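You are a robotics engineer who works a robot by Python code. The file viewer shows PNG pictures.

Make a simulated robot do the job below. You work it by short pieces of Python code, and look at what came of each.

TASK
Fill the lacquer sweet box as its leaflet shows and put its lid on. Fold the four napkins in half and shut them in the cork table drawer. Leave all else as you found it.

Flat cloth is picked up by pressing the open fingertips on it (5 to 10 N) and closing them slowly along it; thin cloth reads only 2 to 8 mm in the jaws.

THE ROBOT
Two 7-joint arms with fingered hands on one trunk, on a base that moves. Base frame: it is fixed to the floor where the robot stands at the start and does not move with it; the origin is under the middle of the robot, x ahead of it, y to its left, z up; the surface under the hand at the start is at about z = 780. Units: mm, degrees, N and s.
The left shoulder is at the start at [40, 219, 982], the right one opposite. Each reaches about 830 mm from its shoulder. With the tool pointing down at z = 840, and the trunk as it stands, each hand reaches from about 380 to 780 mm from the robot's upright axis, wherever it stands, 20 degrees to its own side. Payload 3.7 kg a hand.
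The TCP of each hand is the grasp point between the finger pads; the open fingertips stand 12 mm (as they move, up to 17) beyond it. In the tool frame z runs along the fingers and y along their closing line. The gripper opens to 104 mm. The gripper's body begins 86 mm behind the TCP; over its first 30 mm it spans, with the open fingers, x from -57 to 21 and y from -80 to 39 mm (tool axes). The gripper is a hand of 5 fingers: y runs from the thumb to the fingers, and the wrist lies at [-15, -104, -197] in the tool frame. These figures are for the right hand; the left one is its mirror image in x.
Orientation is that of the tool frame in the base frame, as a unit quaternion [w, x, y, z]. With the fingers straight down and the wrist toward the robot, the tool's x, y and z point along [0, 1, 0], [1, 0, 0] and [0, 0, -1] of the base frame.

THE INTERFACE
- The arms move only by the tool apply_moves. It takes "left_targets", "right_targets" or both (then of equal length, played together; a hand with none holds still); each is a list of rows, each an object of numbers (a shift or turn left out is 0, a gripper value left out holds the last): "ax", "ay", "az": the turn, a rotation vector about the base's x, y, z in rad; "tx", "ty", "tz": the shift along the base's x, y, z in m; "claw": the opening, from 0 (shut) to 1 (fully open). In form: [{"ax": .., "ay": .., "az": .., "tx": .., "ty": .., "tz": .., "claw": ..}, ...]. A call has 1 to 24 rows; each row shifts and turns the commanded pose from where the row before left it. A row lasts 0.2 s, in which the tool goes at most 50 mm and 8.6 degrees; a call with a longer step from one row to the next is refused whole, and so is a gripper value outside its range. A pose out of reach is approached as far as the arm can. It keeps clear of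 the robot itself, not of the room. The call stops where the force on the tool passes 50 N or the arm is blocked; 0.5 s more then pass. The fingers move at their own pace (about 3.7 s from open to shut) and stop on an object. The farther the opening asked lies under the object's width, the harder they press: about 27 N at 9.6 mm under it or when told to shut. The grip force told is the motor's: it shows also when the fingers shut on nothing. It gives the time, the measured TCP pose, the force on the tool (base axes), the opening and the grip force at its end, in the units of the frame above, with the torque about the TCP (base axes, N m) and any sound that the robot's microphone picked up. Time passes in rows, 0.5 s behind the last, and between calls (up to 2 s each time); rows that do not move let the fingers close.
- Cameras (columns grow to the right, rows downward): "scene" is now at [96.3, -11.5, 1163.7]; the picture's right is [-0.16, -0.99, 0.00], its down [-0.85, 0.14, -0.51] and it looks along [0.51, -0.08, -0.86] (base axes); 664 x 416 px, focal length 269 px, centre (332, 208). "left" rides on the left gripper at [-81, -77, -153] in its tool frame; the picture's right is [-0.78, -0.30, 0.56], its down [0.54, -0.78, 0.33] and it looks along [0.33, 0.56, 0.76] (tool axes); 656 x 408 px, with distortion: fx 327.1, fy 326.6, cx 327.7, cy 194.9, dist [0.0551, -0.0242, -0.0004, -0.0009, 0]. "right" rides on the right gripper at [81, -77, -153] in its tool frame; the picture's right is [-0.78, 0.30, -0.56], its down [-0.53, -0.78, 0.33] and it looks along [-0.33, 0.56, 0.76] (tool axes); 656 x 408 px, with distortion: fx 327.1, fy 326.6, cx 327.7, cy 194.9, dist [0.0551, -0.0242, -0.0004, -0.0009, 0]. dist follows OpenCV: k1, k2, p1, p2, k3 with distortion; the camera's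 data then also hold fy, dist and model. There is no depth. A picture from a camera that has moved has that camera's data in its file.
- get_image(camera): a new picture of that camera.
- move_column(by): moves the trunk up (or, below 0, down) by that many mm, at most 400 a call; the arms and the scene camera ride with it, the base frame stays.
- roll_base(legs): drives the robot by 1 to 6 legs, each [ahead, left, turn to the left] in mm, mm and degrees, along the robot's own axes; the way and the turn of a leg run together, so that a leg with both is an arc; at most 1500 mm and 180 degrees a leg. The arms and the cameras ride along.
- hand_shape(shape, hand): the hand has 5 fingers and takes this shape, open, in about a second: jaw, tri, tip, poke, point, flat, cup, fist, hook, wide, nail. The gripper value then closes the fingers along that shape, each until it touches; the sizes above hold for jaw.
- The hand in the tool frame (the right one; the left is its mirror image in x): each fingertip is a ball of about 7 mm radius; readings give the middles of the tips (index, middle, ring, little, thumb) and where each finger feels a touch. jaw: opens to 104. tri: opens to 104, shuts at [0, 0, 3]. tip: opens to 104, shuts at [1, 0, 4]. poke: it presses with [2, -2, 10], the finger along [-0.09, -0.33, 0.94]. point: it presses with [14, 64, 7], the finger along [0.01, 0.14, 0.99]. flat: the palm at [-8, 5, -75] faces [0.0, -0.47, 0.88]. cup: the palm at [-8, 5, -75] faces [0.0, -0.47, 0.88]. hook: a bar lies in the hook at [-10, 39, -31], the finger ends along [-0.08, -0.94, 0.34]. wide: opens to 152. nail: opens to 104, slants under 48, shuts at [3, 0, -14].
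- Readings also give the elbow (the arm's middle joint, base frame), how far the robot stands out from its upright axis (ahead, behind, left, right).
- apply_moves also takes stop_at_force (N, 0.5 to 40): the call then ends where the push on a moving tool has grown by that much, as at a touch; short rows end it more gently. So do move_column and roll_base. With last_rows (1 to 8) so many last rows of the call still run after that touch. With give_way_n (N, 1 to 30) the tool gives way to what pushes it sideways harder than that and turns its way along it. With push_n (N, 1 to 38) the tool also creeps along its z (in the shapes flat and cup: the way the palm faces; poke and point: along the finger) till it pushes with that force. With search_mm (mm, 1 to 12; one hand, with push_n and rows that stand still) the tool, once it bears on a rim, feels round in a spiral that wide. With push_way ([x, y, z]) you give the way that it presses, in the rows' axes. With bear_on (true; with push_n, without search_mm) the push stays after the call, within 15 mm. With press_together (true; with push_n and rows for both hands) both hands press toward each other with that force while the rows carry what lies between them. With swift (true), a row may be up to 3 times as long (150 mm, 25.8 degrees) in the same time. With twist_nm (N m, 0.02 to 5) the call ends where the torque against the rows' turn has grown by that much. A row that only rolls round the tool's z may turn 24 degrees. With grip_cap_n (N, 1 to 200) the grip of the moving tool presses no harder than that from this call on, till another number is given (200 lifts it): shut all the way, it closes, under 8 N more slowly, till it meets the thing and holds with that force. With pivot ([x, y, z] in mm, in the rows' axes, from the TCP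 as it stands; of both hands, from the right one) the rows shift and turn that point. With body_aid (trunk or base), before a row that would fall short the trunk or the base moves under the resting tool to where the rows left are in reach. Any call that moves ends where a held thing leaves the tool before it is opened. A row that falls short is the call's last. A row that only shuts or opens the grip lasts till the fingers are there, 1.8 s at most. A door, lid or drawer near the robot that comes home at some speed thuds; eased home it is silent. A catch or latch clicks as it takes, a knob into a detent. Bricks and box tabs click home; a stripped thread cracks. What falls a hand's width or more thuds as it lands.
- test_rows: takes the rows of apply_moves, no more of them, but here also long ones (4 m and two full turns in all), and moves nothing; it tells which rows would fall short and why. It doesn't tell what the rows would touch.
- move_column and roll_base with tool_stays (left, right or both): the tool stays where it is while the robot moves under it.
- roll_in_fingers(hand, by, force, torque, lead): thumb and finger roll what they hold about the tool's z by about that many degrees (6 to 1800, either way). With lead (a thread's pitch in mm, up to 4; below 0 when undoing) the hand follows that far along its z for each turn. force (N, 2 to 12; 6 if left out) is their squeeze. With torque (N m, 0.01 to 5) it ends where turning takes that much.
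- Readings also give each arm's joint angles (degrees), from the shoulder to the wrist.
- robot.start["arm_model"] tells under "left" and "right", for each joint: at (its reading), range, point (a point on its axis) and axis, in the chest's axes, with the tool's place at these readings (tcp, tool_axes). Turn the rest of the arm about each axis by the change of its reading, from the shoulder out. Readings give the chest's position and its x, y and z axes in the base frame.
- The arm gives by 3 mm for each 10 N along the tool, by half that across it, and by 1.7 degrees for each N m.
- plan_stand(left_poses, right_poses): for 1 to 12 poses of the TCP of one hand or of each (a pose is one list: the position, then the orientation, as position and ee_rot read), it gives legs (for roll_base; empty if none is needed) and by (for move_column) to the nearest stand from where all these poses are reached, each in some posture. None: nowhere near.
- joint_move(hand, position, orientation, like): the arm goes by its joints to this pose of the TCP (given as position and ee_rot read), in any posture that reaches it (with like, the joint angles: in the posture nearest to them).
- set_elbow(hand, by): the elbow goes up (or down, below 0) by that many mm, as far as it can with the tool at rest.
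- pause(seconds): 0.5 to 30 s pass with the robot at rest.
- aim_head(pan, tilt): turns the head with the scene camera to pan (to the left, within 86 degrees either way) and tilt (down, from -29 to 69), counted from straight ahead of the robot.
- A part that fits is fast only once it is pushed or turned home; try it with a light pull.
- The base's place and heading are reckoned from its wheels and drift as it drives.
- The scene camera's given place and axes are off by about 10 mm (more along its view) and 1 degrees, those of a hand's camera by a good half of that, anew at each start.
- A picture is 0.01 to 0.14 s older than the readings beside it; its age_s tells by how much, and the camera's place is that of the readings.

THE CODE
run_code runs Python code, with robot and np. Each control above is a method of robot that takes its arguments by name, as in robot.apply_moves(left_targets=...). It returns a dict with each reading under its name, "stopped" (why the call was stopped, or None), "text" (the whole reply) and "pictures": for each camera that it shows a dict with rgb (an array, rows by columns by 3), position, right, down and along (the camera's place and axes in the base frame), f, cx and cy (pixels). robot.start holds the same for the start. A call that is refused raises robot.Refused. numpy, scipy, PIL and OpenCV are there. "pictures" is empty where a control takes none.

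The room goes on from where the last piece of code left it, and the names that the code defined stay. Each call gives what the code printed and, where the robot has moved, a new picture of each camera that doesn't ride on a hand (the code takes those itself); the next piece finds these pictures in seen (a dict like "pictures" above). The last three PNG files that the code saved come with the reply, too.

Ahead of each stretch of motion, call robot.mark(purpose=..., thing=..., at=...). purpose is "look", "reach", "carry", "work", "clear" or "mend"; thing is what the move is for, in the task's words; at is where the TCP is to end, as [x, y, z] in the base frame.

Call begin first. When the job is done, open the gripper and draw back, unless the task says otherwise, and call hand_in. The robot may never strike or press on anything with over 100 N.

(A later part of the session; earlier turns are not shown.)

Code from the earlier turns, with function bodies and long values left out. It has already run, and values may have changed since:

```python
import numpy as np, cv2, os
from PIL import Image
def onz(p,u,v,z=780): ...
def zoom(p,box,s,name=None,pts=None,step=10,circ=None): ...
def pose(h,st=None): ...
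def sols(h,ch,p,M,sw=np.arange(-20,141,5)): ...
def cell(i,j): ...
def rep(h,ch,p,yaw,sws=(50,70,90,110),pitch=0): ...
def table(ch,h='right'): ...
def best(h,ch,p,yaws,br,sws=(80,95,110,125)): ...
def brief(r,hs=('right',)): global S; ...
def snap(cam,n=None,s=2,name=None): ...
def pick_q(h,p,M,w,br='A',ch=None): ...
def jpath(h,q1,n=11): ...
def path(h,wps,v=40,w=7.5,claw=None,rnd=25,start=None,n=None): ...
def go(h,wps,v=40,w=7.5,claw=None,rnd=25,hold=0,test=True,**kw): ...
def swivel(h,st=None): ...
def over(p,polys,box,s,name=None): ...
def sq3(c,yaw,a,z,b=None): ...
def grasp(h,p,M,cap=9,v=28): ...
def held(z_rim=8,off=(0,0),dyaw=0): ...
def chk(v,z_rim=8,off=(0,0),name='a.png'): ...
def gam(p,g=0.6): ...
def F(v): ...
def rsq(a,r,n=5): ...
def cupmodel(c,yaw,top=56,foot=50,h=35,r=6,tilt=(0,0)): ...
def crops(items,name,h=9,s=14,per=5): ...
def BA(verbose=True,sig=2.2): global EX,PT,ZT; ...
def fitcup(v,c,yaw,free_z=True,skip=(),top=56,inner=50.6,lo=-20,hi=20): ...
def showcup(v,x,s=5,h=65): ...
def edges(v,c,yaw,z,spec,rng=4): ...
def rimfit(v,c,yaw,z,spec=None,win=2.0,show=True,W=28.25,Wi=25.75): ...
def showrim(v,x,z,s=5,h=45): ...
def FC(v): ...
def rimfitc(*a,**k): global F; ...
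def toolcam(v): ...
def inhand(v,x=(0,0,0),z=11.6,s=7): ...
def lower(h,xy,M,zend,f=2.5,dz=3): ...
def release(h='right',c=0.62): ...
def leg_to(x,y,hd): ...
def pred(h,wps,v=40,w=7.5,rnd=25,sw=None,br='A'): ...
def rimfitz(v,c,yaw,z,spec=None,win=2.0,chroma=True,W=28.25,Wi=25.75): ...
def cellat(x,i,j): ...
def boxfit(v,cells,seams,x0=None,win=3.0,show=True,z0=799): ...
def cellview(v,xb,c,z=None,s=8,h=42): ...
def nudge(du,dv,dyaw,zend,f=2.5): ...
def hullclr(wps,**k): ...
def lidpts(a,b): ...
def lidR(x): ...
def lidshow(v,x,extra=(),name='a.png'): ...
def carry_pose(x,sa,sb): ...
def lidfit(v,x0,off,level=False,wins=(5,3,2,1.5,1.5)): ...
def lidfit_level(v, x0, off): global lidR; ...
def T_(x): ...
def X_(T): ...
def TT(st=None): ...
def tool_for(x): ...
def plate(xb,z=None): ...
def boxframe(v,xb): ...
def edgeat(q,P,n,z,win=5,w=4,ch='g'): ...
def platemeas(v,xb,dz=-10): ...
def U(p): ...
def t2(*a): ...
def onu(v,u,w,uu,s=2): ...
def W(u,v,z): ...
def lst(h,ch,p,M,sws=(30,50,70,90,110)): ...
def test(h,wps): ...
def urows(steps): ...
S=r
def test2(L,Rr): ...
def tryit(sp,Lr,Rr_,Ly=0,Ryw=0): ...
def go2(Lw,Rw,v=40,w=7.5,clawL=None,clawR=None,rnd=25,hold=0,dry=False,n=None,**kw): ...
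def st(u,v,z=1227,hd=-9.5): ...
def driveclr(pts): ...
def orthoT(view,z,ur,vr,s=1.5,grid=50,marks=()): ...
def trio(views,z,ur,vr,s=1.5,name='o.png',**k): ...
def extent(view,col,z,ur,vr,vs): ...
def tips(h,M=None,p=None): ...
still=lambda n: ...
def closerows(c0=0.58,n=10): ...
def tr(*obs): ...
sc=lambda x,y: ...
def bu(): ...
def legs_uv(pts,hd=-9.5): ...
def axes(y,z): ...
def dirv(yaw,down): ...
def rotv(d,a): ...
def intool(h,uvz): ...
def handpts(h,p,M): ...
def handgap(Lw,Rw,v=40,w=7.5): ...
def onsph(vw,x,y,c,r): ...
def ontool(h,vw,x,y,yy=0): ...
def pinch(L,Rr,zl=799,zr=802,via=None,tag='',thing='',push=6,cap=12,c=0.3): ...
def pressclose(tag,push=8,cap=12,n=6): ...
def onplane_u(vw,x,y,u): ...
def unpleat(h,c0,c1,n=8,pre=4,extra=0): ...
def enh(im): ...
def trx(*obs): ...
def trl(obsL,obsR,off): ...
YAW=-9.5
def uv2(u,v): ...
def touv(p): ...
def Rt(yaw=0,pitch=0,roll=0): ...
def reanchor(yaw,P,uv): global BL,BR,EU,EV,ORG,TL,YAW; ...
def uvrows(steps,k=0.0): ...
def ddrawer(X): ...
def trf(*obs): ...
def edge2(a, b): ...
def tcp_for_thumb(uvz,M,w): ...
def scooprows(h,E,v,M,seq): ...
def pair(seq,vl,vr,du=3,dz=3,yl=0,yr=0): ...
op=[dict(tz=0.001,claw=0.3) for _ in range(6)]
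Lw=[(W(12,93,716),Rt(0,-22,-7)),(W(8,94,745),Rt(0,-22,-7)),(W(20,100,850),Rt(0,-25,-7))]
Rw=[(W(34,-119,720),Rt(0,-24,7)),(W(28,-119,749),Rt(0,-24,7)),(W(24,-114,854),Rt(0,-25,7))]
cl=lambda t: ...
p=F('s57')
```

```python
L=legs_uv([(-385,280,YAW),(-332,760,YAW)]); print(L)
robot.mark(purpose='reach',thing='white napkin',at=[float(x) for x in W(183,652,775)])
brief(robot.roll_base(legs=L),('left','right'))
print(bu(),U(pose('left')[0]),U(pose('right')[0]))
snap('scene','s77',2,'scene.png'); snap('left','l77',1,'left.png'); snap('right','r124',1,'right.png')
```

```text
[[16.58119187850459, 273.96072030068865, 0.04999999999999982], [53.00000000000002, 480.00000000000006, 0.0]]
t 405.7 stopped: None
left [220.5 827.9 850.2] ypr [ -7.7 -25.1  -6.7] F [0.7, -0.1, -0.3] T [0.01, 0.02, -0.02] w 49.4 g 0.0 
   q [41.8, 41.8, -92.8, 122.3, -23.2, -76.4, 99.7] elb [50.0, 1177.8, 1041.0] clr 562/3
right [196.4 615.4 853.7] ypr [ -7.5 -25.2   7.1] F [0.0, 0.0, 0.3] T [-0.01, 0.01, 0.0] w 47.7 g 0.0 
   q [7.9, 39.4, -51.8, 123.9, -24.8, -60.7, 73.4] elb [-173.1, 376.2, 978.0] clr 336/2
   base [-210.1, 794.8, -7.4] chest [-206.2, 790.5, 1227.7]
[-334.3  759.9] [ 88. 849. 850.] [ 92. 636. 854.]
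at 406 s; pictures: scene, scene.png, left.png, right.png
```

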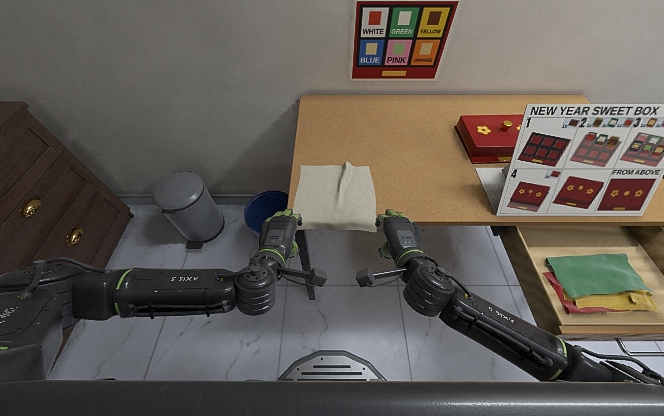

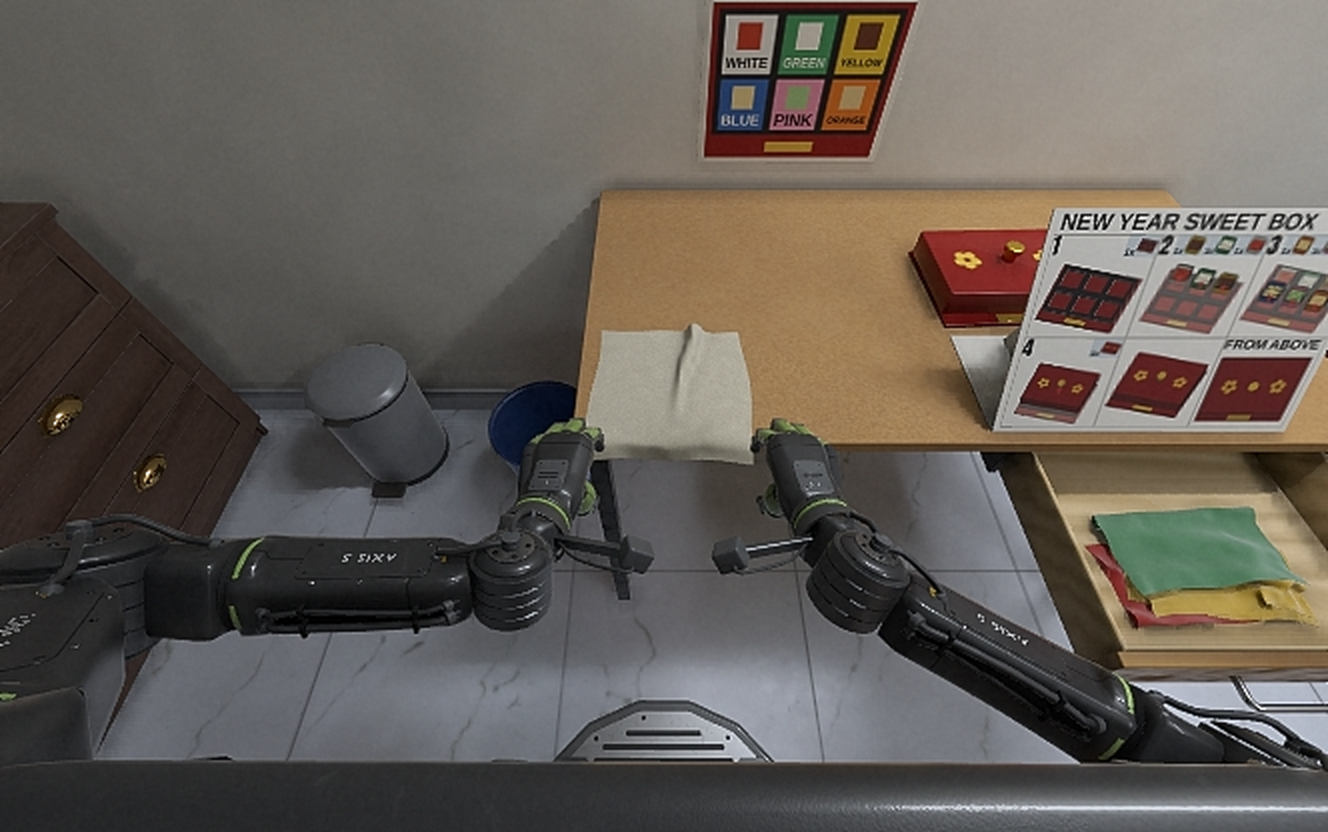

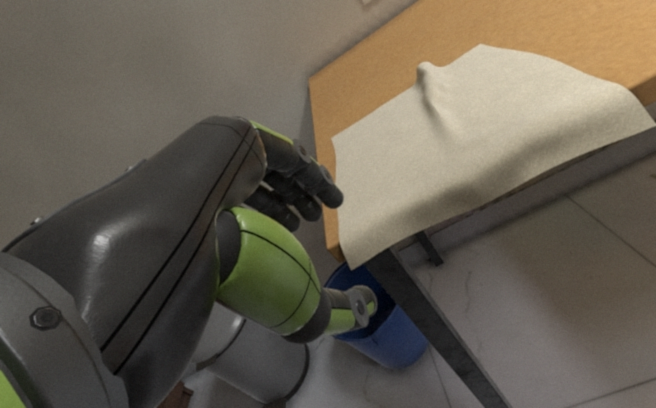

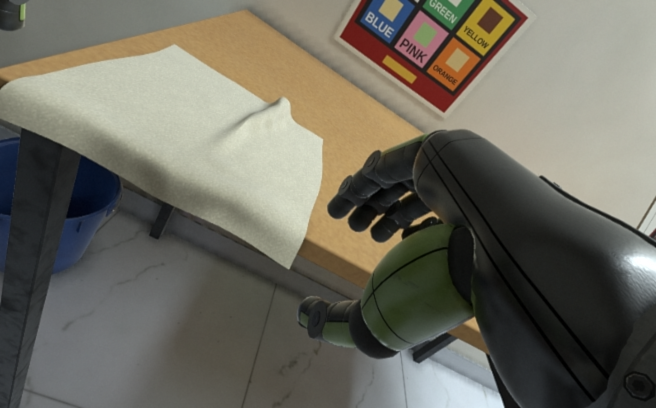

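```python
cL=U(onz(F('l77'),351,270,756)); cR=U(onz(F('r124'),289,269,758)); print(cL,cR)
print('edge',U(onz(F('l77'),328,250,780.5)),U(onz(F('r124'),340,258,783.5)),U(onz(F('s77'),440,222,781)))
MLg=Rt(-1,-65,-7); MRg=Rt(-1,-65,7)
Lw=[(W(cL[0]-45,cL[1]-20,772),MLg)]; Rw=[(W(cR[0]-45,cR[1]+20,773),MRg)]
go2(Lw,Rw,v=25,w=7,dry=True)
```

```text
[163. 884. 756.] [163. 625. 758.]
edge [174. 893. 780.] [180. 588. 784.] [184. 449. 781.]
rows 7 min cam dist 91 every row is in reach
at 406 s; pictures: scene
```

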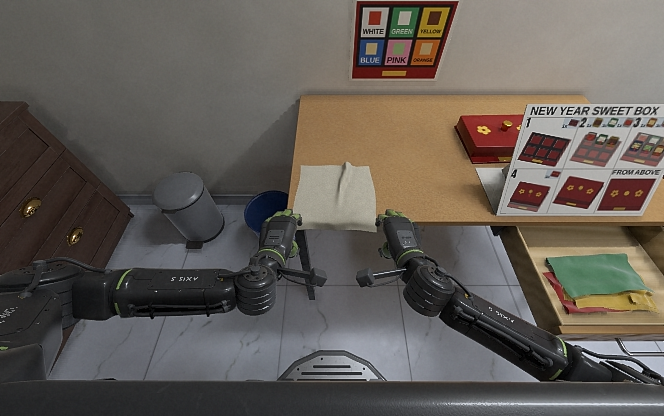

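```python
Lw=[(W(114,862,773),MLg)]; Rw=[(W(118,646,774),MRg)]
go2(Lw,Rw,v=25,w=7)
snap('scene','s78',0); snap('left','l78',1,'left.png'); snap('right','r125',1,'right.png')
Image.fromarray(np.vstack([np.hstack([zoom(F('l77'),(310,210,420,300),6),zoom(F('r124'),(250,210,370,300),6)]),np.hstack([zoom(F('l78'),(280,210,390,300),6),zoom(F('r125'),(270,210,390,300),6)])])).save('z1.png')
```

```text
rows 7 min cam dist 90 every row is in reach
t 407.7 stopped: None
left [246.8 838.4 772.4] ypr [ -8.  -64.9  -7.7] F [2.2, 0.0, -1.3] T [-0.05, -0.22, -0.11] w 49.4 g 0.1 
   q [28.2, 27.3, -101.3, 75.4, -80.0, -85.1, 138.4] elb [9.9, 1115.0, 970.0] clr 558/3
right [224.  624.3 774.5] ypr [ -8.1 -64.9   6.5] F [0.1, 0.3, 0.1] T [0.01, -0.02, -0.05] w 47.9 g 0.1 
   q [3.9, 23.2, -58.5, 75.5, -109.2, -61.9, 138.6] elb [-179.9, 458.0, 930.9] clr 329/2
   left joints allow a turn about the tool's z of : [300.0, -140.0]
   right joints allow a turn about the tool's z of : [130.0, -290.0]
   base [-210.0, 795.0, -7.4] chest [-205.9, 792.9, 1227.6]
at 408 s; pictures: scene, left.png, right.png, z1.png
```

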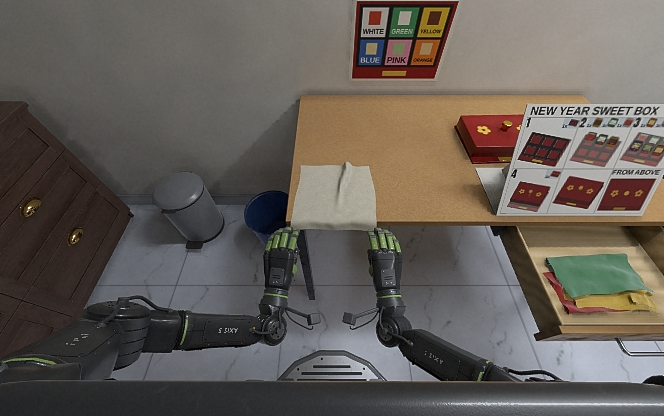

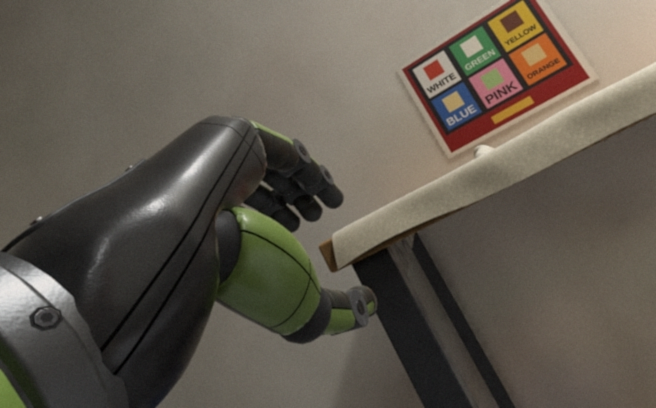

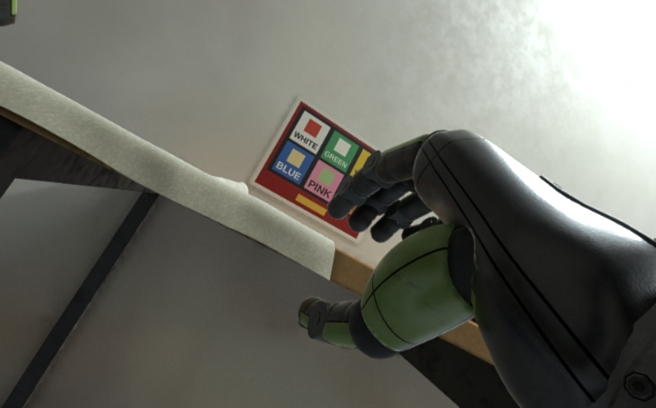

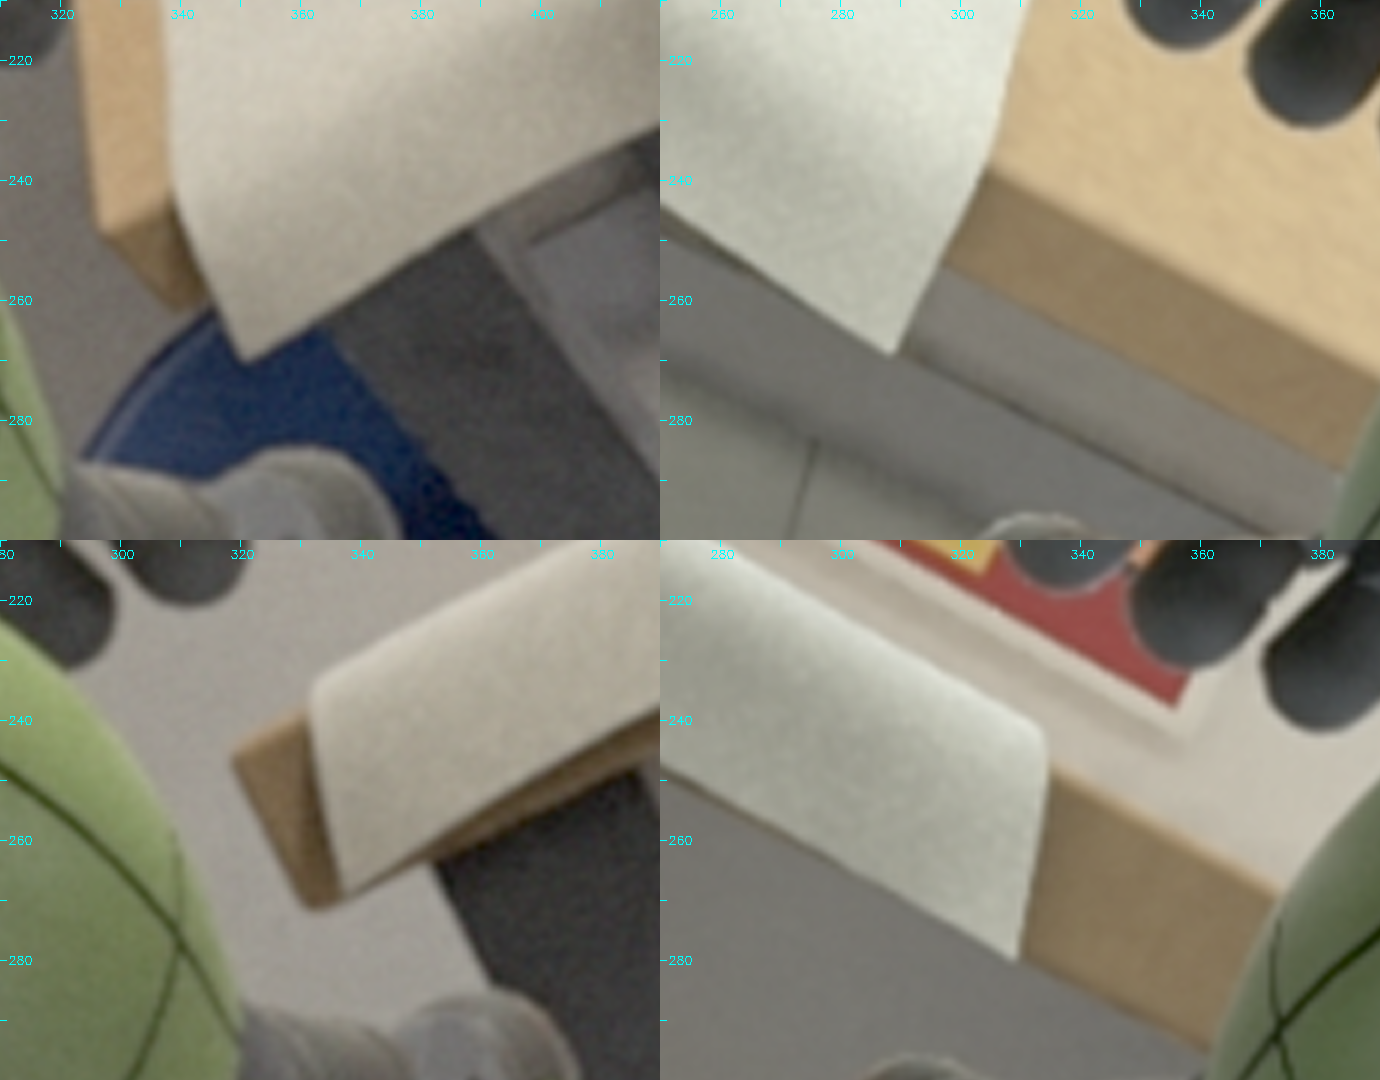

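```python
print('L corner',trf(('l77',351,270.7),('l78',337.3,269.3)),'R corner',trf(('r124',288.7,269.5),('r125',329.3,280.5)))
print('L table corner top',trf(('l77',326.5,249),('l78',318.3,246.3)),'bottom',trf(('l77',339,263),('l78',332,272.3)))
print('R top',edge2(('r124',340,256),('r125',355,258.5)),'bottom',edge2(('r124',330,272.3),('r125',345,287)))
print('leg', trf(('l77',388.5,248),('l78',387,247)))
print(U(pose('left')[0]),U(pose('right')[0]))
```

```text
L corner (array([159.7, 883.8, 757.8]), [0.7, 0.7]) R corner (array([161.8, 625. , 758.7]), [0.2, 0.2])
L table corner top (array([177.5, 895.3, 779.3]), [0.4, 0.4]) bottom (array([177.7, 894.9, 756.6]), [0.1, 0.1])
R top [184.7 781.7] bottom [184.  758.5]
leg (array([166.3, 844.7, 756.1]), [1.3, 1.3])
[113. 863. 772.] [118. 648. 774.]
at 408 s; pictures: none, as the robot has not moved
```

```python
EL=(178,779.5); ER=(184,782); vL,vR=864,645
sl=[(-62,-35,50),(-48,-35,50),(-34,-35,50),(-22,-35,50),(-13,-35,50),(-9,-34,50),(-9,-31,46),(-10,-27,42),(-13,-23,38),(-15,-18,34),(-15,-13,30),(-13.5,-9,26),(-12,-7,22)]
sr=[(-64,-38,50),(-50,-38,50),(-36,-38,50),(-23,-38,50),(-14,-38,50),(-10,-37,50),(-10,-33,46),(-12,-29,42),(-15,-25,38),(-17,-20,34),(-17,-14,30),(-15,-10,26),(-13,-7,22)]
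rl=scooprows('left',EL,vL,MLg,sl); rr=scooprows('right',ER,vR,MRg,sr)
print(tips('left')[4],tips('right')[4],rl[0],rr[0])
t=robot.test_rows(left_targets=rl,right_targets=rr); print(t['text'][:100])
robot.mark(purpose='reach',thing='white napkin',at=[float(x) for x in tcp_for_thumb((ER[0]-12,vR,ER[1]-3),MRg,1)])
if 'fall short' not in t['text']:
    brief(robot.apply_moves(left_targets=rl,right_targets=rr,grip_cap_n=8),('left','right'))
snap('scene','s79',0); snap('left','l79',0); snap('right','r126',0)
Image.fromarray(np.hstack([zoom(F('l79'),(260,150,460,370),4),zoom(F('r126'),(200,160,400,380),4)])).save('z1.png')
zoom(F('s79'),(255,190,415,260),8,'z2.png')
print(tips('left'),tips('right'))
```

```text
[101.6 862.9 733.6] [107.4 649.1 736.1] {'ax': 0.005024308809900512, 'ay': -0.003095823504995415, 'az': 0.0019144411622359994, 'tx': 0.01412202198316163, 'ty': -0.001212984401062272, 'tz': 0.0025637035463560096, 'claw': 0.4807692307692308} {'ax': 0.003535677157531866, 'ay': -0.0024189017563080594, 'az': -0.00023124262187401988, 'tx': 0.012076710513463497, 'ty': -0.005424682744129314, 'tz': -6.719897968559963e-05, 'claw': 0.4807692307692308}
every row is in reach
left fingertips at the last pose, as now bent (base frame): [[321.0, 822.0, 81
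t 411.0 stopped: None
left [305.3 831.7 790. ] ypr [ -9.3 -65.2  -6.3] F [0.5, 0.4, -2.2] T [-0.04, -0.16, -0.1] w 23.1 g 0.1 
   q [32.9, 26.3, -97.9, 72.2, -78.0, -78.3, 139.5] elb [31.9, 1107.0, 979.9] clr 534/3
right [280.1 612.6 792.2] ypr [ -8.8 -65.    7.2] F [0.0, 0.4, -0.1] T [0.01, -0.03, -0.05] w 24.6 g 5.8 
   q [10.3, 22.0, -56.8, 72.8, -106.3, -56.7, 139.2] elb [-144.9, 458.9, 934.9] clr 307/2
   left_touch : [None, None, None, None, [3.8, -15.0, 10.1]]
   left joints allow a turn about the tool's z of : [320.0, -140.0]
   right joints allow a turn about the tool's z of : [110.0, -290.0]
   base [-210.0, 795.0, -7.4] chest [-205.4, 792.8, 1227.5]
[[180.6 857.4 796. ]
 [183.5 875.  797.5]
 [182.  890.5 794.4]
 [173.5 907.8 800.8]
 [168.  864.4 769.2]] [[184.8 649.6 799.7]
 [188.7 632.8 801.3]
 [183.3 617.3 797.1]
 [175.8 601.1 803.3]
 [169.7 644.9 769.1]]
at 411 s; pictures: scene, z1.png, z2.png
```

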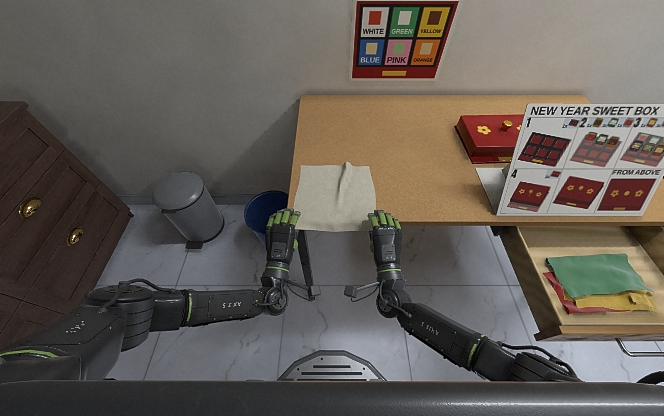

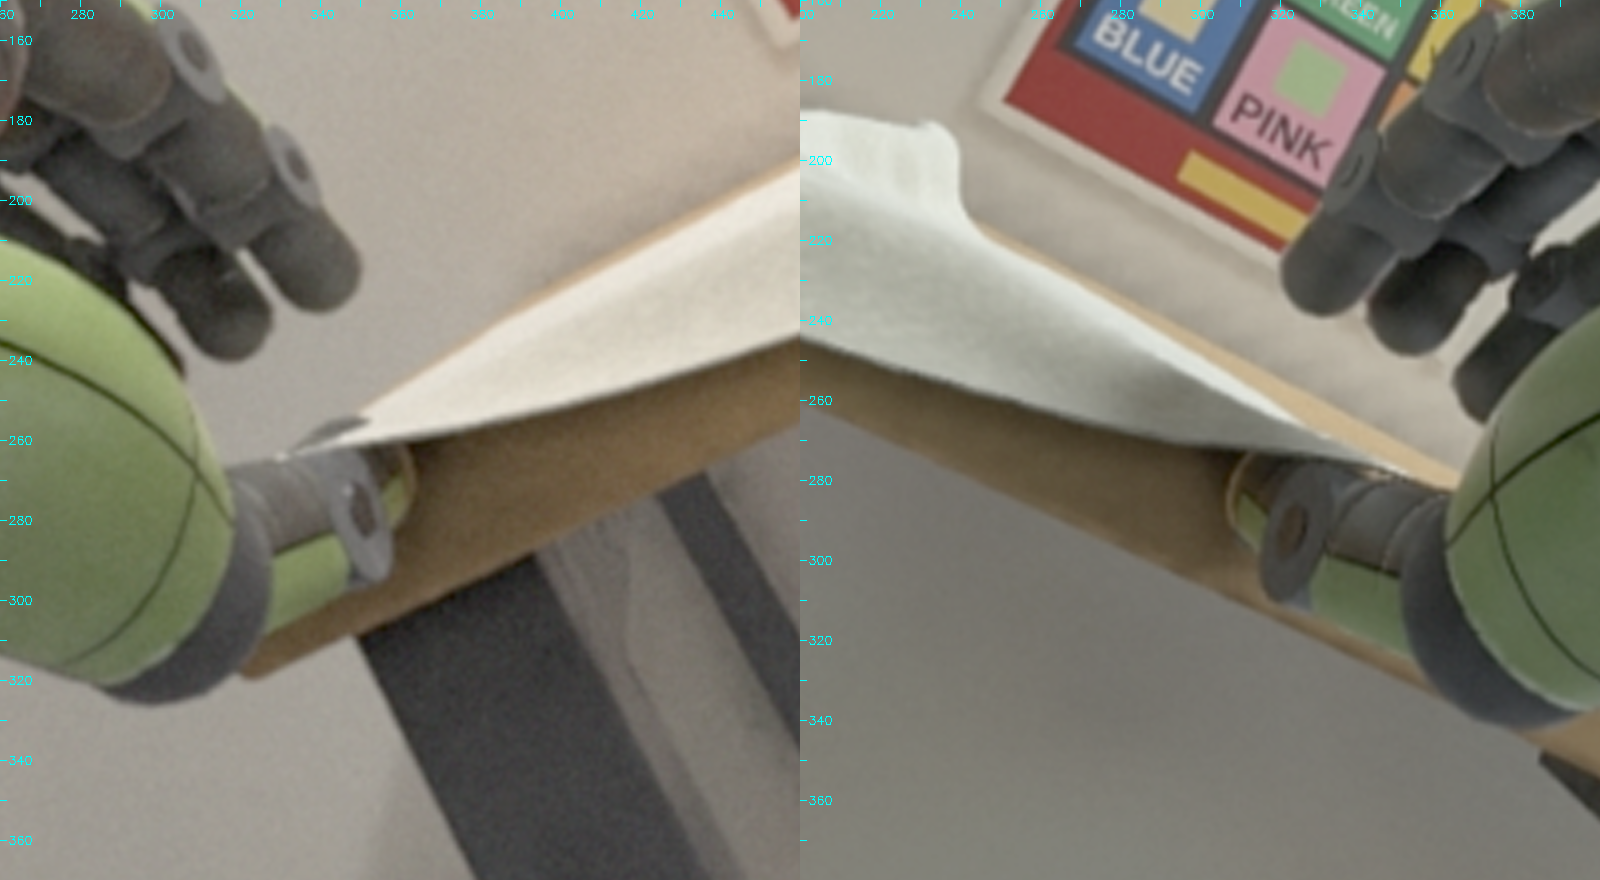

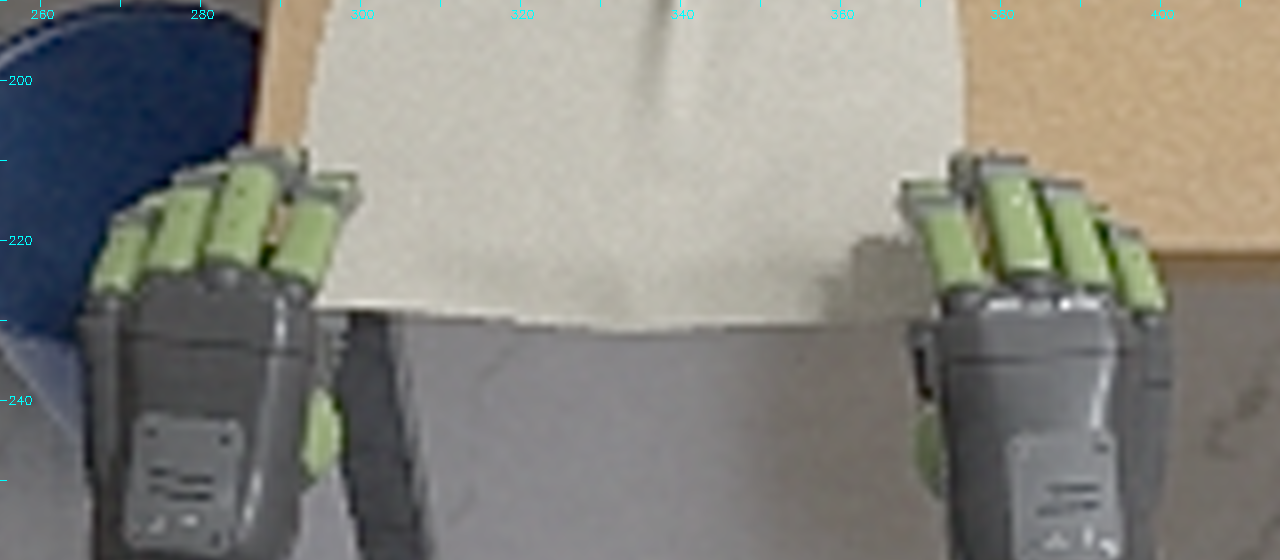

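```python
sl=[(-12,-4,20),(-12,-3,15),(-11.5,-2,10),(-11.5,-1,5),(-11.5,0,1)]
sr=[(-13.5,-5,20),(-13,-4,15),(-13,-3,10),(-12.5,-1.5,5),(-12.5,-0.5,1)]
rl=scooprows('left',EL,vL,MLg,sl); rr=scooprows('right',ER,vR,MRg,sr)
for r_ in rl+rr: r_['claw']=0.0
robot.mark(purpose='work',thing='white napkin',at=[float(x) for x in tcp_for_thumb((ER[0]-12.5,vR,ER[1]-0.5),MRg,1)])
brief(robot.apply_moves(left_targets=rl+still(3),right_targets=rr+still(3),grip_cap_n=8),('left','right'))
snap('scene','s80',0); snap('left','l80',0); snap('right','r127',0)
Image.fromarray(np.hstack([zoom(F('l80'),(260,150,460,370),4),zoom(F('r127'),(200,160,400,380),4)])).save('z1.png')
print(S['left_fingertips'],S['right_fingertips']); print(U(pose('left')[0]),U(pose('right')[0]))
```

```text
t 413.1 stopped: None
left [301.2 832.2 788.5] ypr [ -8.6 -64.7  -6.5] F [1.6, 0.1, -1.4] T [-0.05, -0.23, -0.15] w 0.0 g 7.9 
   q [32.3, 26.4, -97.6, 72.9, -77.6, -78.6, 138.7] elb [30.1, 1107.2, 978.8] clr 533/3
right [277.8 614.  790.1] ypr [ -8.7 -65.1   7. ] F [0.3, -0.2, 1.9] T [-0.03, 0.0, -0.03] w 0.0 g 7.8 
   q [10.1, 21.8, -57.1, 72.3, -106.6, -57.2, 139.4] elb [-146.0, 460.9, 933.9] clr 308/2
   left_mean force : [0.77, 0.15, -1.35]
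   left_touch : [None, None, None, None, [0.8, -4.7, 10.0]]
   right_mean force : [0.3, 0.03, 1.46]
   left joints allow a turn about the tool's z of : [320.0, -140.0]
   right joints allow a turn about the tool's z of : [110.0, -290.0]
   base [-210.0, 795.0, -7.4] chest [-205.5, 792.7, 1227.6]
[[-6.8, 2.3, 3.9], [10.7, 1.6, 3.7], [28.1, -0.5, 0.0], [41.6, 0.7, -11.4], [0.9, -8.6, 3.6]] [[5.6, 1.7, 4.5], [-11.8, 4.4, 5.2], [-26.9, 0.5, 0.0], [-43.4, 1.5, -12.3], [-0.4, -8.4, 4.5]]
[168. 864. 788.] [173. 645. 790.]
at 413 s; pictures: scene, z1.png
```

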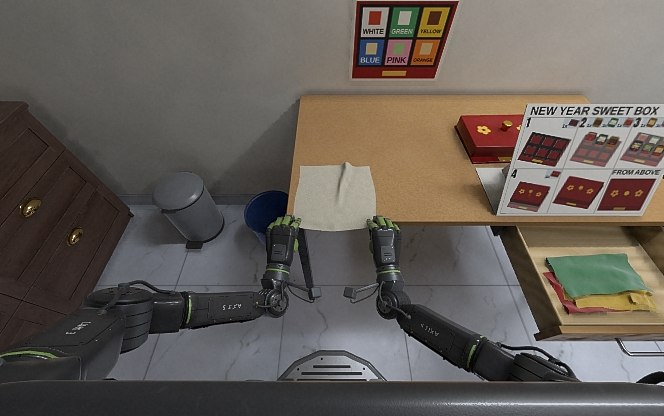

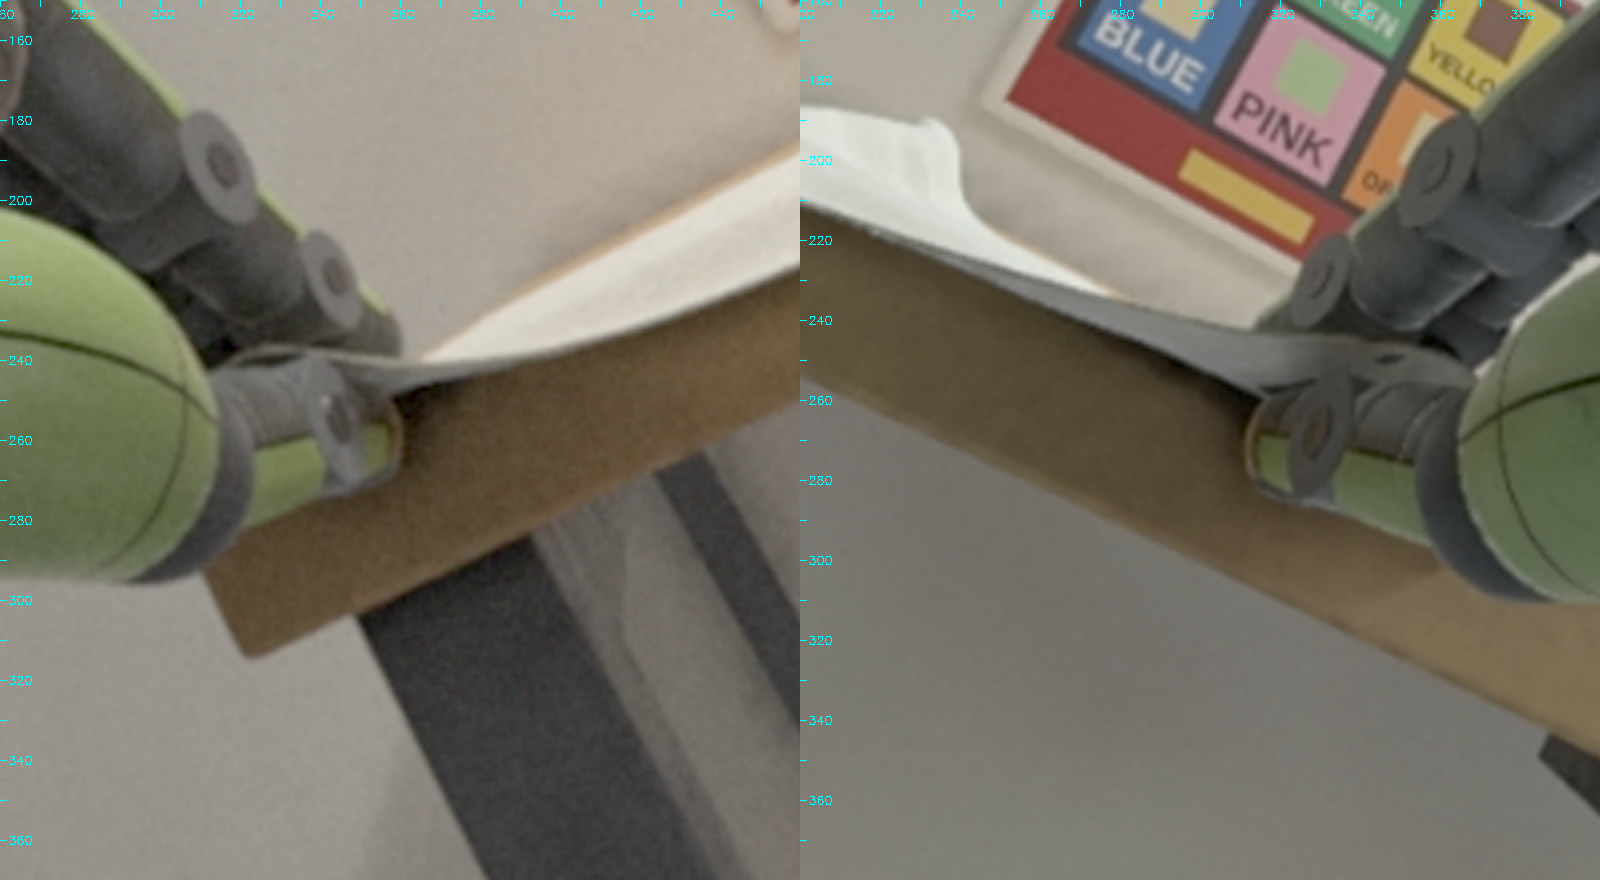

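```python
robot.mark(purpose='carry',thing='white napkin',at=[float(x) for x in W(122,643,1038)])
Lw=[(W(164,862,820),Rt(-1,-60,-7)),(W(157,861,880),Rt(-1,-48,-7))]; Rw=[(W(169,645,822),Rt(-1,-60,7)),(W(161,645,883),Rt(-1,-48,7))]
go2(Lw,Rw,v=16,w=4,rnd=15)
snap('scene','s81',0); snap('left','l81',1,'left.png'); snap('right','r128',1,'right.png')
print(S['left_fingertips'],S['right_fingertips'])
```

```text
rows 7 min cam dist 93 every row is in reach
t 415.0 stopped: None
left [290.4 829.9 880.1] ypr [ -8.2 -48.3  -7.7] F [1.8, 0.0, -0.7] T [-0.03, -0.05, -0.1] w 0.0 g 3.5 
   q [41.1, 40.7, -93.5, 109.6, -50.4, -71.0, 112.5] elb [50.0, 1174.0, 1036.1] clr 553/3
right [265.2 616.  882.5] ypr [ -8.8 -48.    7.4] F [-0.1, 0.1, 0.1] T [-0.01, -0.02, -0.01] w 0.0 g 8.0 
   q [3.8, 29.3, -44.5, 110.3, -58.4, -43.9, 87.9] elb [-181.2, 423.9, 945.9] clr 328/2
   left joints allow a turn about the tool's z of : [120.0, -150.0]
   right joints allow a turn about the tool's z of : [70.0, -120.0]
   base [-210.0, 795.0, -7.4] chest [-205.5, 792.7, 1227.7]
[[-6.8, 2.3, 3.9], [10.7, 1.6, 3.7], [28.1, -0.5, 0.0], [41.6, 0.7, -11.4], [0.9, -8.6, 3.6]] [[6.8, 3.0, 4.0], [-11.5, 3.2, 5.0], [-26.9, 0.5, 0.0], [-43.4, 1.5, -12.3], [-0.2, -7.2, 4.1]]
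at 415 s; pictures: scene, left.png, right.png
```

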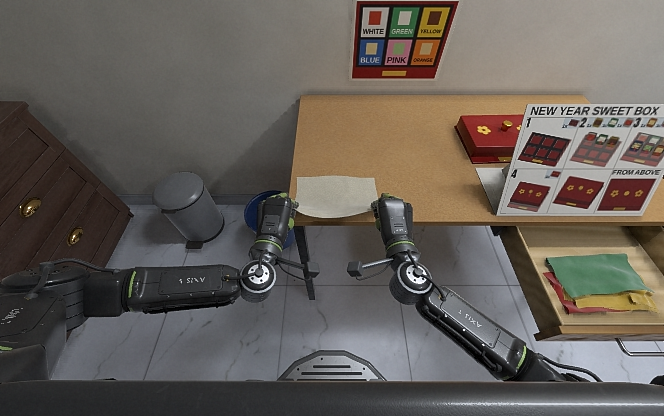

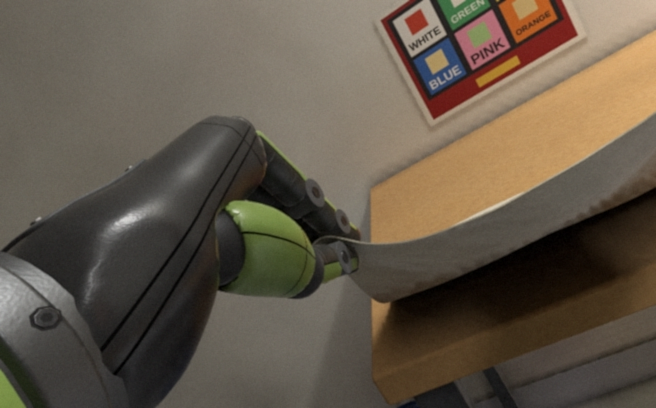

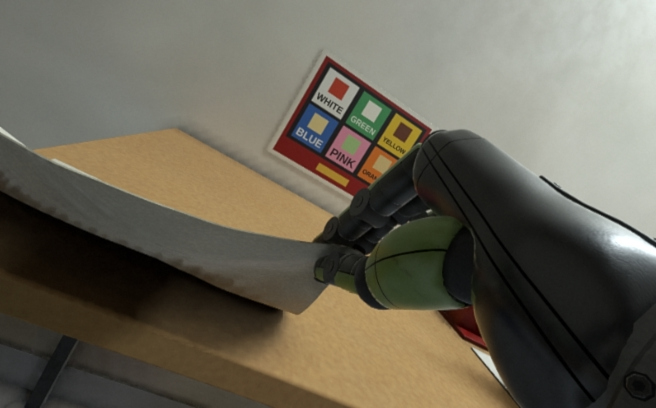

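```python
Lw=[(W(149,860,960),Rt(-1,-32,-7)),(W(120,858,1035),Rt(0,-18,-7))]; Rw=[(W(153,643,963),Rt(-1,-32,7)),(W(124,641,1038),Rt(0,-18,7))]
go2(Lw,Rw,v=18,w=4,rnd=25,hold=2)
snap('scene','s82',2,'scene.png'); snap('left','l82',1,'left.png'); snap('right','r129',1,'right.png')
print(S['left_fingertips'],S['right_fingertips'])
```

```text
rows 12 min cam dist 94 every row is in reach
t 417.6 stopped: None
left [ 253.   832.9 1034.7] ypr [ -7.7 -17.9  -7. ] F [0.4, 0.0, -0.2] T [0.01, 0.02, -0.02] w 0.0 g 4.0 
   q [67.1, 44.3, -75.1, 136.2, 23.1, -89.2, 84.6] elb [108.9, 1182.2, 1139.0] clr 605/3
right [ 228.4  616.9 1038. ] ypr [ -7.2 -18.1   7. ] F [0.1, 0.1, 0.1] T [-0.01, 0.0, 0.0] w 0.0 g 8.2 
   q [33.9, 30.0, -36.2, 136.8, 13.3, -97.1, 51.6] elb [-46.0, 401.0, 1004.0] clr 342/0
   left_mean force : [0.39, 0.08, -0.13]
   right_mean force : [-0.02, 0.19, 0.13]
   left joints allow a turn about the tool's z of : [260.0, -30.0]
   right joints allow a turn about the tool's z of : [20.0, -250.0]
   base [-210.0, 795.0, -7.4] chest [-204.7, 792.6, 1226.7]
[[-6.8, 2.3, 3.9], [10.7, 1.6, 3.7], [28.1, -0.5, 0.0], [41.6, 0.7, -11.4], [0.9, -8.6, 3.6]] [[6.8, 3.0, 4.0], [-11.5, 3.2, 5.0], [-26.9, 0.5, 0.0], [-43.4, 1.5, -12.3], [-0.2, -7.2, 4.1]]
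at 419 s; pictures: scene, scene.png, left.png, right.png
```

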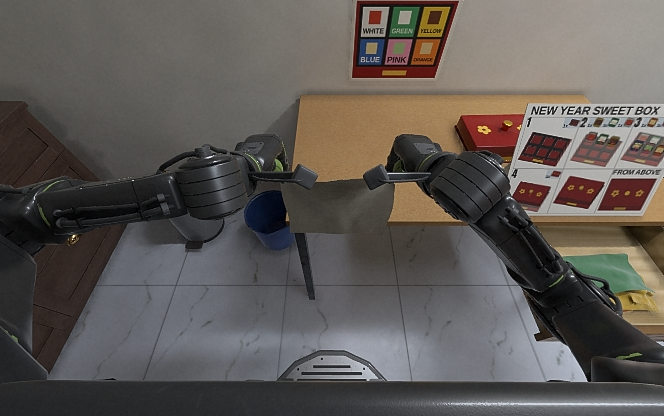

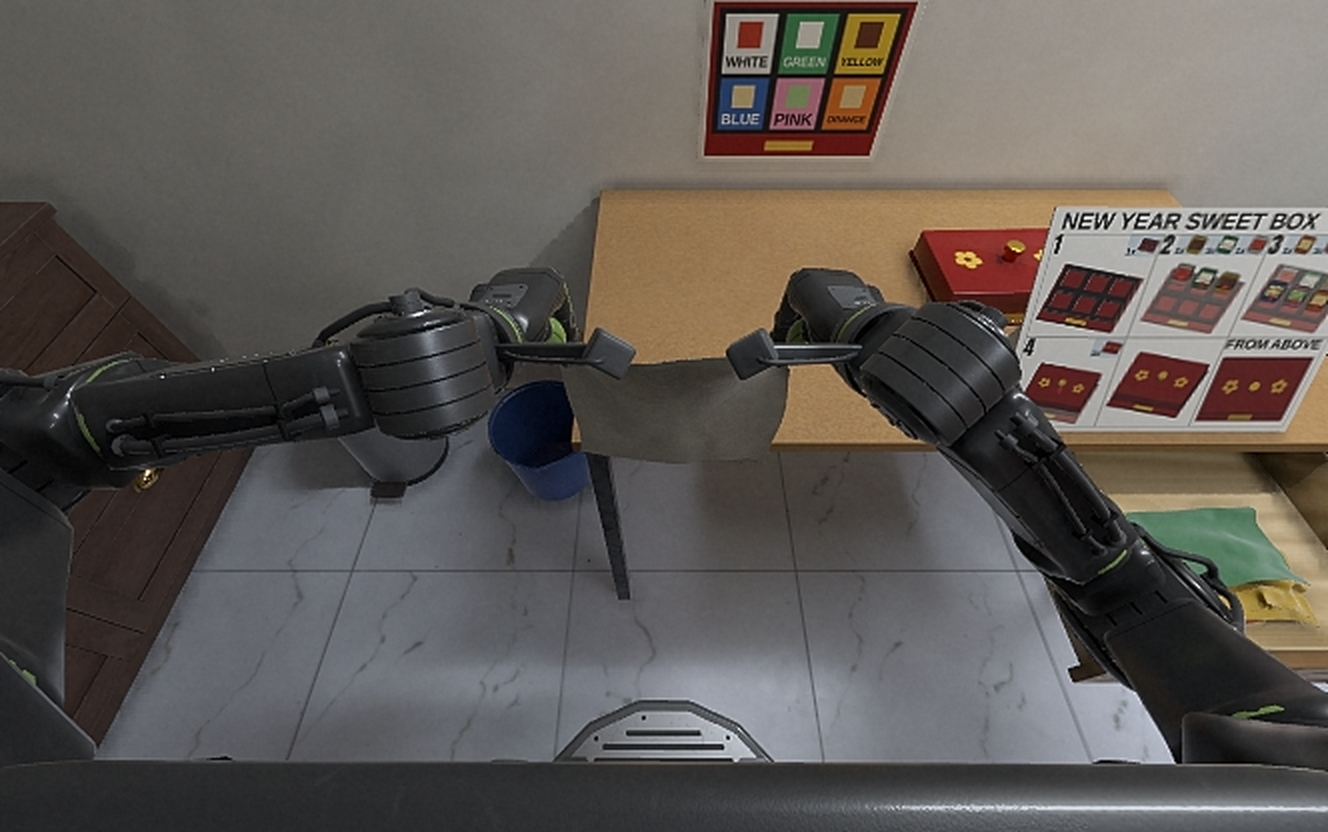

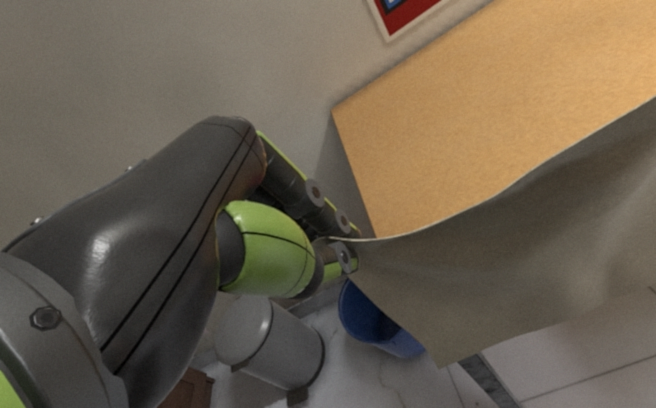

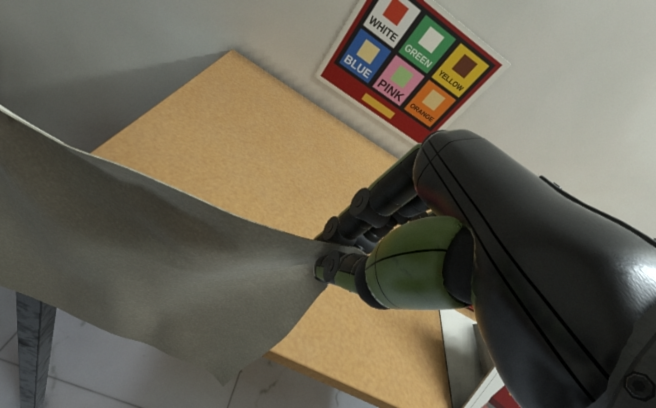

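```python
brief(robot.apply_moves(left_targets=still(2),grip_cap_n=10),('left','right'))
print(S['left_fingertips'],S['right_fingertips'])
snap('left','l83',0)
Image.fromarray(np.hstack([zoom(F(v),(300,205,380,295),5) for v in ('l80','l81','l82','l83')])).save('z1.png')
```

```text
t 420.0 stopped: None
left [ 253.1  833.  1034.4] ypr [ -7.7 -17.9  -7. ] F [0.4, 0.1, -0.1] T [0.0, 0.03, -0.04] w 0.0 g 4.8 
   q [67.1, 44.3, -75.1, 136.2, 23.0, -89.1, 84.6] elb [109.1, 1182.1, 1138.0] clr 605/3
right [ 228.6  616.8 1037.8] ypr [ -7.2 -18.1   7. ] F [0.0, 0.2, 0.1] T [-0.02, -0.01, -0.01] w 0.0 g 8.0 
   q [33.9, 30.0, -36.3, 136.8, 13.2, -97.1, 51.6] elb [-46.0, 401.0, 1004.0] clr 342/0
   left_mean force : [0.49, 0.05, -0.21]
   right_mean force : [0.0, 0.19, 0.12]
   left joints allow a turn about the tool's z of : [260.0, -30.0]
   base [-210.0, 795.0, -7.4] chest [-204.7, 792.7, 1226.7]
[[-6.8, 2.3, 3.9], [10.7, 1.6, 3.7], [28.1, -0.5, 0.0], [41.6, 0.7, -11.4], [0.9, -8.6, 3.6]] [[6.8, 3.0, 4.0], [-11.5, 3.2, 5.0], [-26.9, 0.5, 0.0], [-43.4, 1.5, -12.3], [-0.2, -7.2, 4.1]]
at 420 s; pictures: scene, z1.png
```

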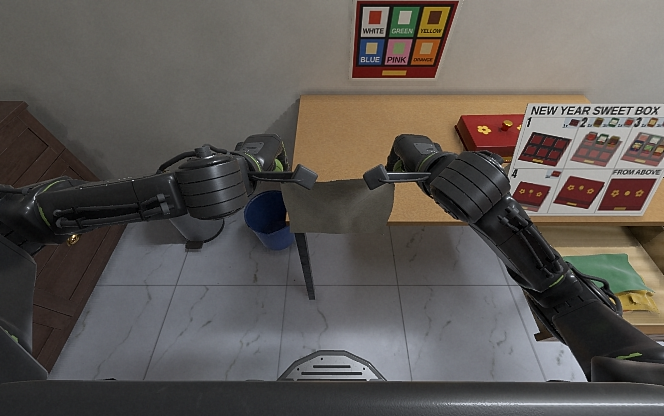

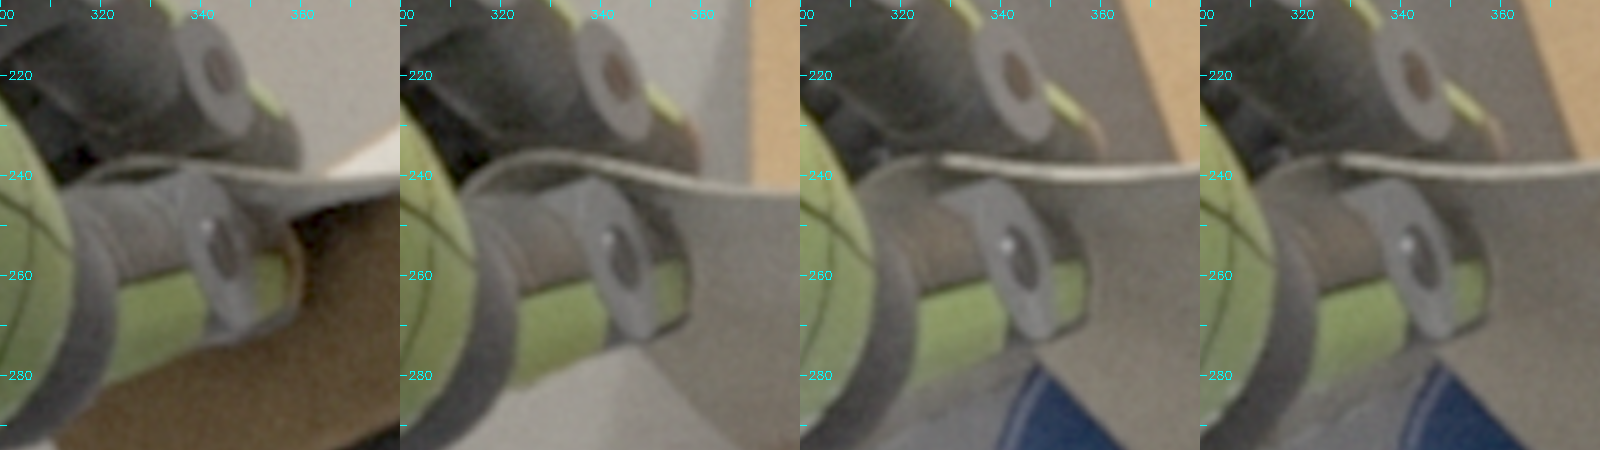

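```python
driveclr([(-382,290),(-394,10)])
L=legs_uv([(-382,290,YAW),(-394,12,YAW)]); print(L)
robot.mark(purpose='carry',thing='white napkin',at=[float(x) for x in W(62,-112,1038)])
brief(robot.roll_base(legs=L),('left','right'))
print(bu(),U(pose('left')[0]),U(pose('right')[0])); print(S['left_fingertips'],S['right_fingertips'])
snap('scene','s84',2,'scene.png'); snap('left','l84',1,'left.png'); snap('right','r130',1,'right.png')
```

```text
[(342, 586), (336, 546), (311, 506), (284, 468), (263, 432), (247, 398), (239, 366), (238, 339), (243, 316), (247, 300), (251, 290)]
[(251, 290), (252, 286), (253, 284), (255, 285), (256, 286), (257, 288), (258, 289), (259, 290), (260, 291), (261, 292), (262, 294)]
[[-48.416766591425386, -470.090569837756, -0.14999999999999947], [-11.999999999999998, -278.00000000000006, 0.0]]
t 425.2 stopped: None
left [  96.2   95.5 1034.9] ypr [ -7.6 -17.9  -6.7] F [0.5, 0.3, 0.0] T [-0.03, 0.04, -0.07] w 0.0 g 4.2 
   q [67.2, 44.1, -75.1, 136.2, 23.2, -89.5, 84.5] elb [-48.0, 444.1, 1138.9] clr 263/2
right [  72.6 -120.6 1037.8] ypr [ -7.1 -18.1   7.1] F [-0.1, 0.2, 0.1] T [-0.03, 0.0, -0.01] w 0.0 g 8.0 
   q [33.9, 30.1, -36.2, 136.8, 13.2, -97.1, 51.6] elb [-202.1, -336.1, 1004.2] clr 261/2
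   base [-363.6, 53.3, -7.1] chest [-361.3, 54.1, 1226.6]
[-389.     4.7] [  61.  107. 1035.] [  66. -110. 1038.]
[[-7.1, 2.7, 4.0], [10.5, 1.5, 3.2], [28.1, -0.5, 0.0], [41.6, 0.7, -11.4], [0.1, -7.5, 4.0]] [[6.8, 3.0, 4.0], [-11.5, 3.2, 5.0], [-26.9, 0.5, 0.0], [-43.4, 1.5, -12.3], [-0.2, -7.2, 4.1]]
at 425 s; pictures: scene, scene.png, left.png, right.png
```

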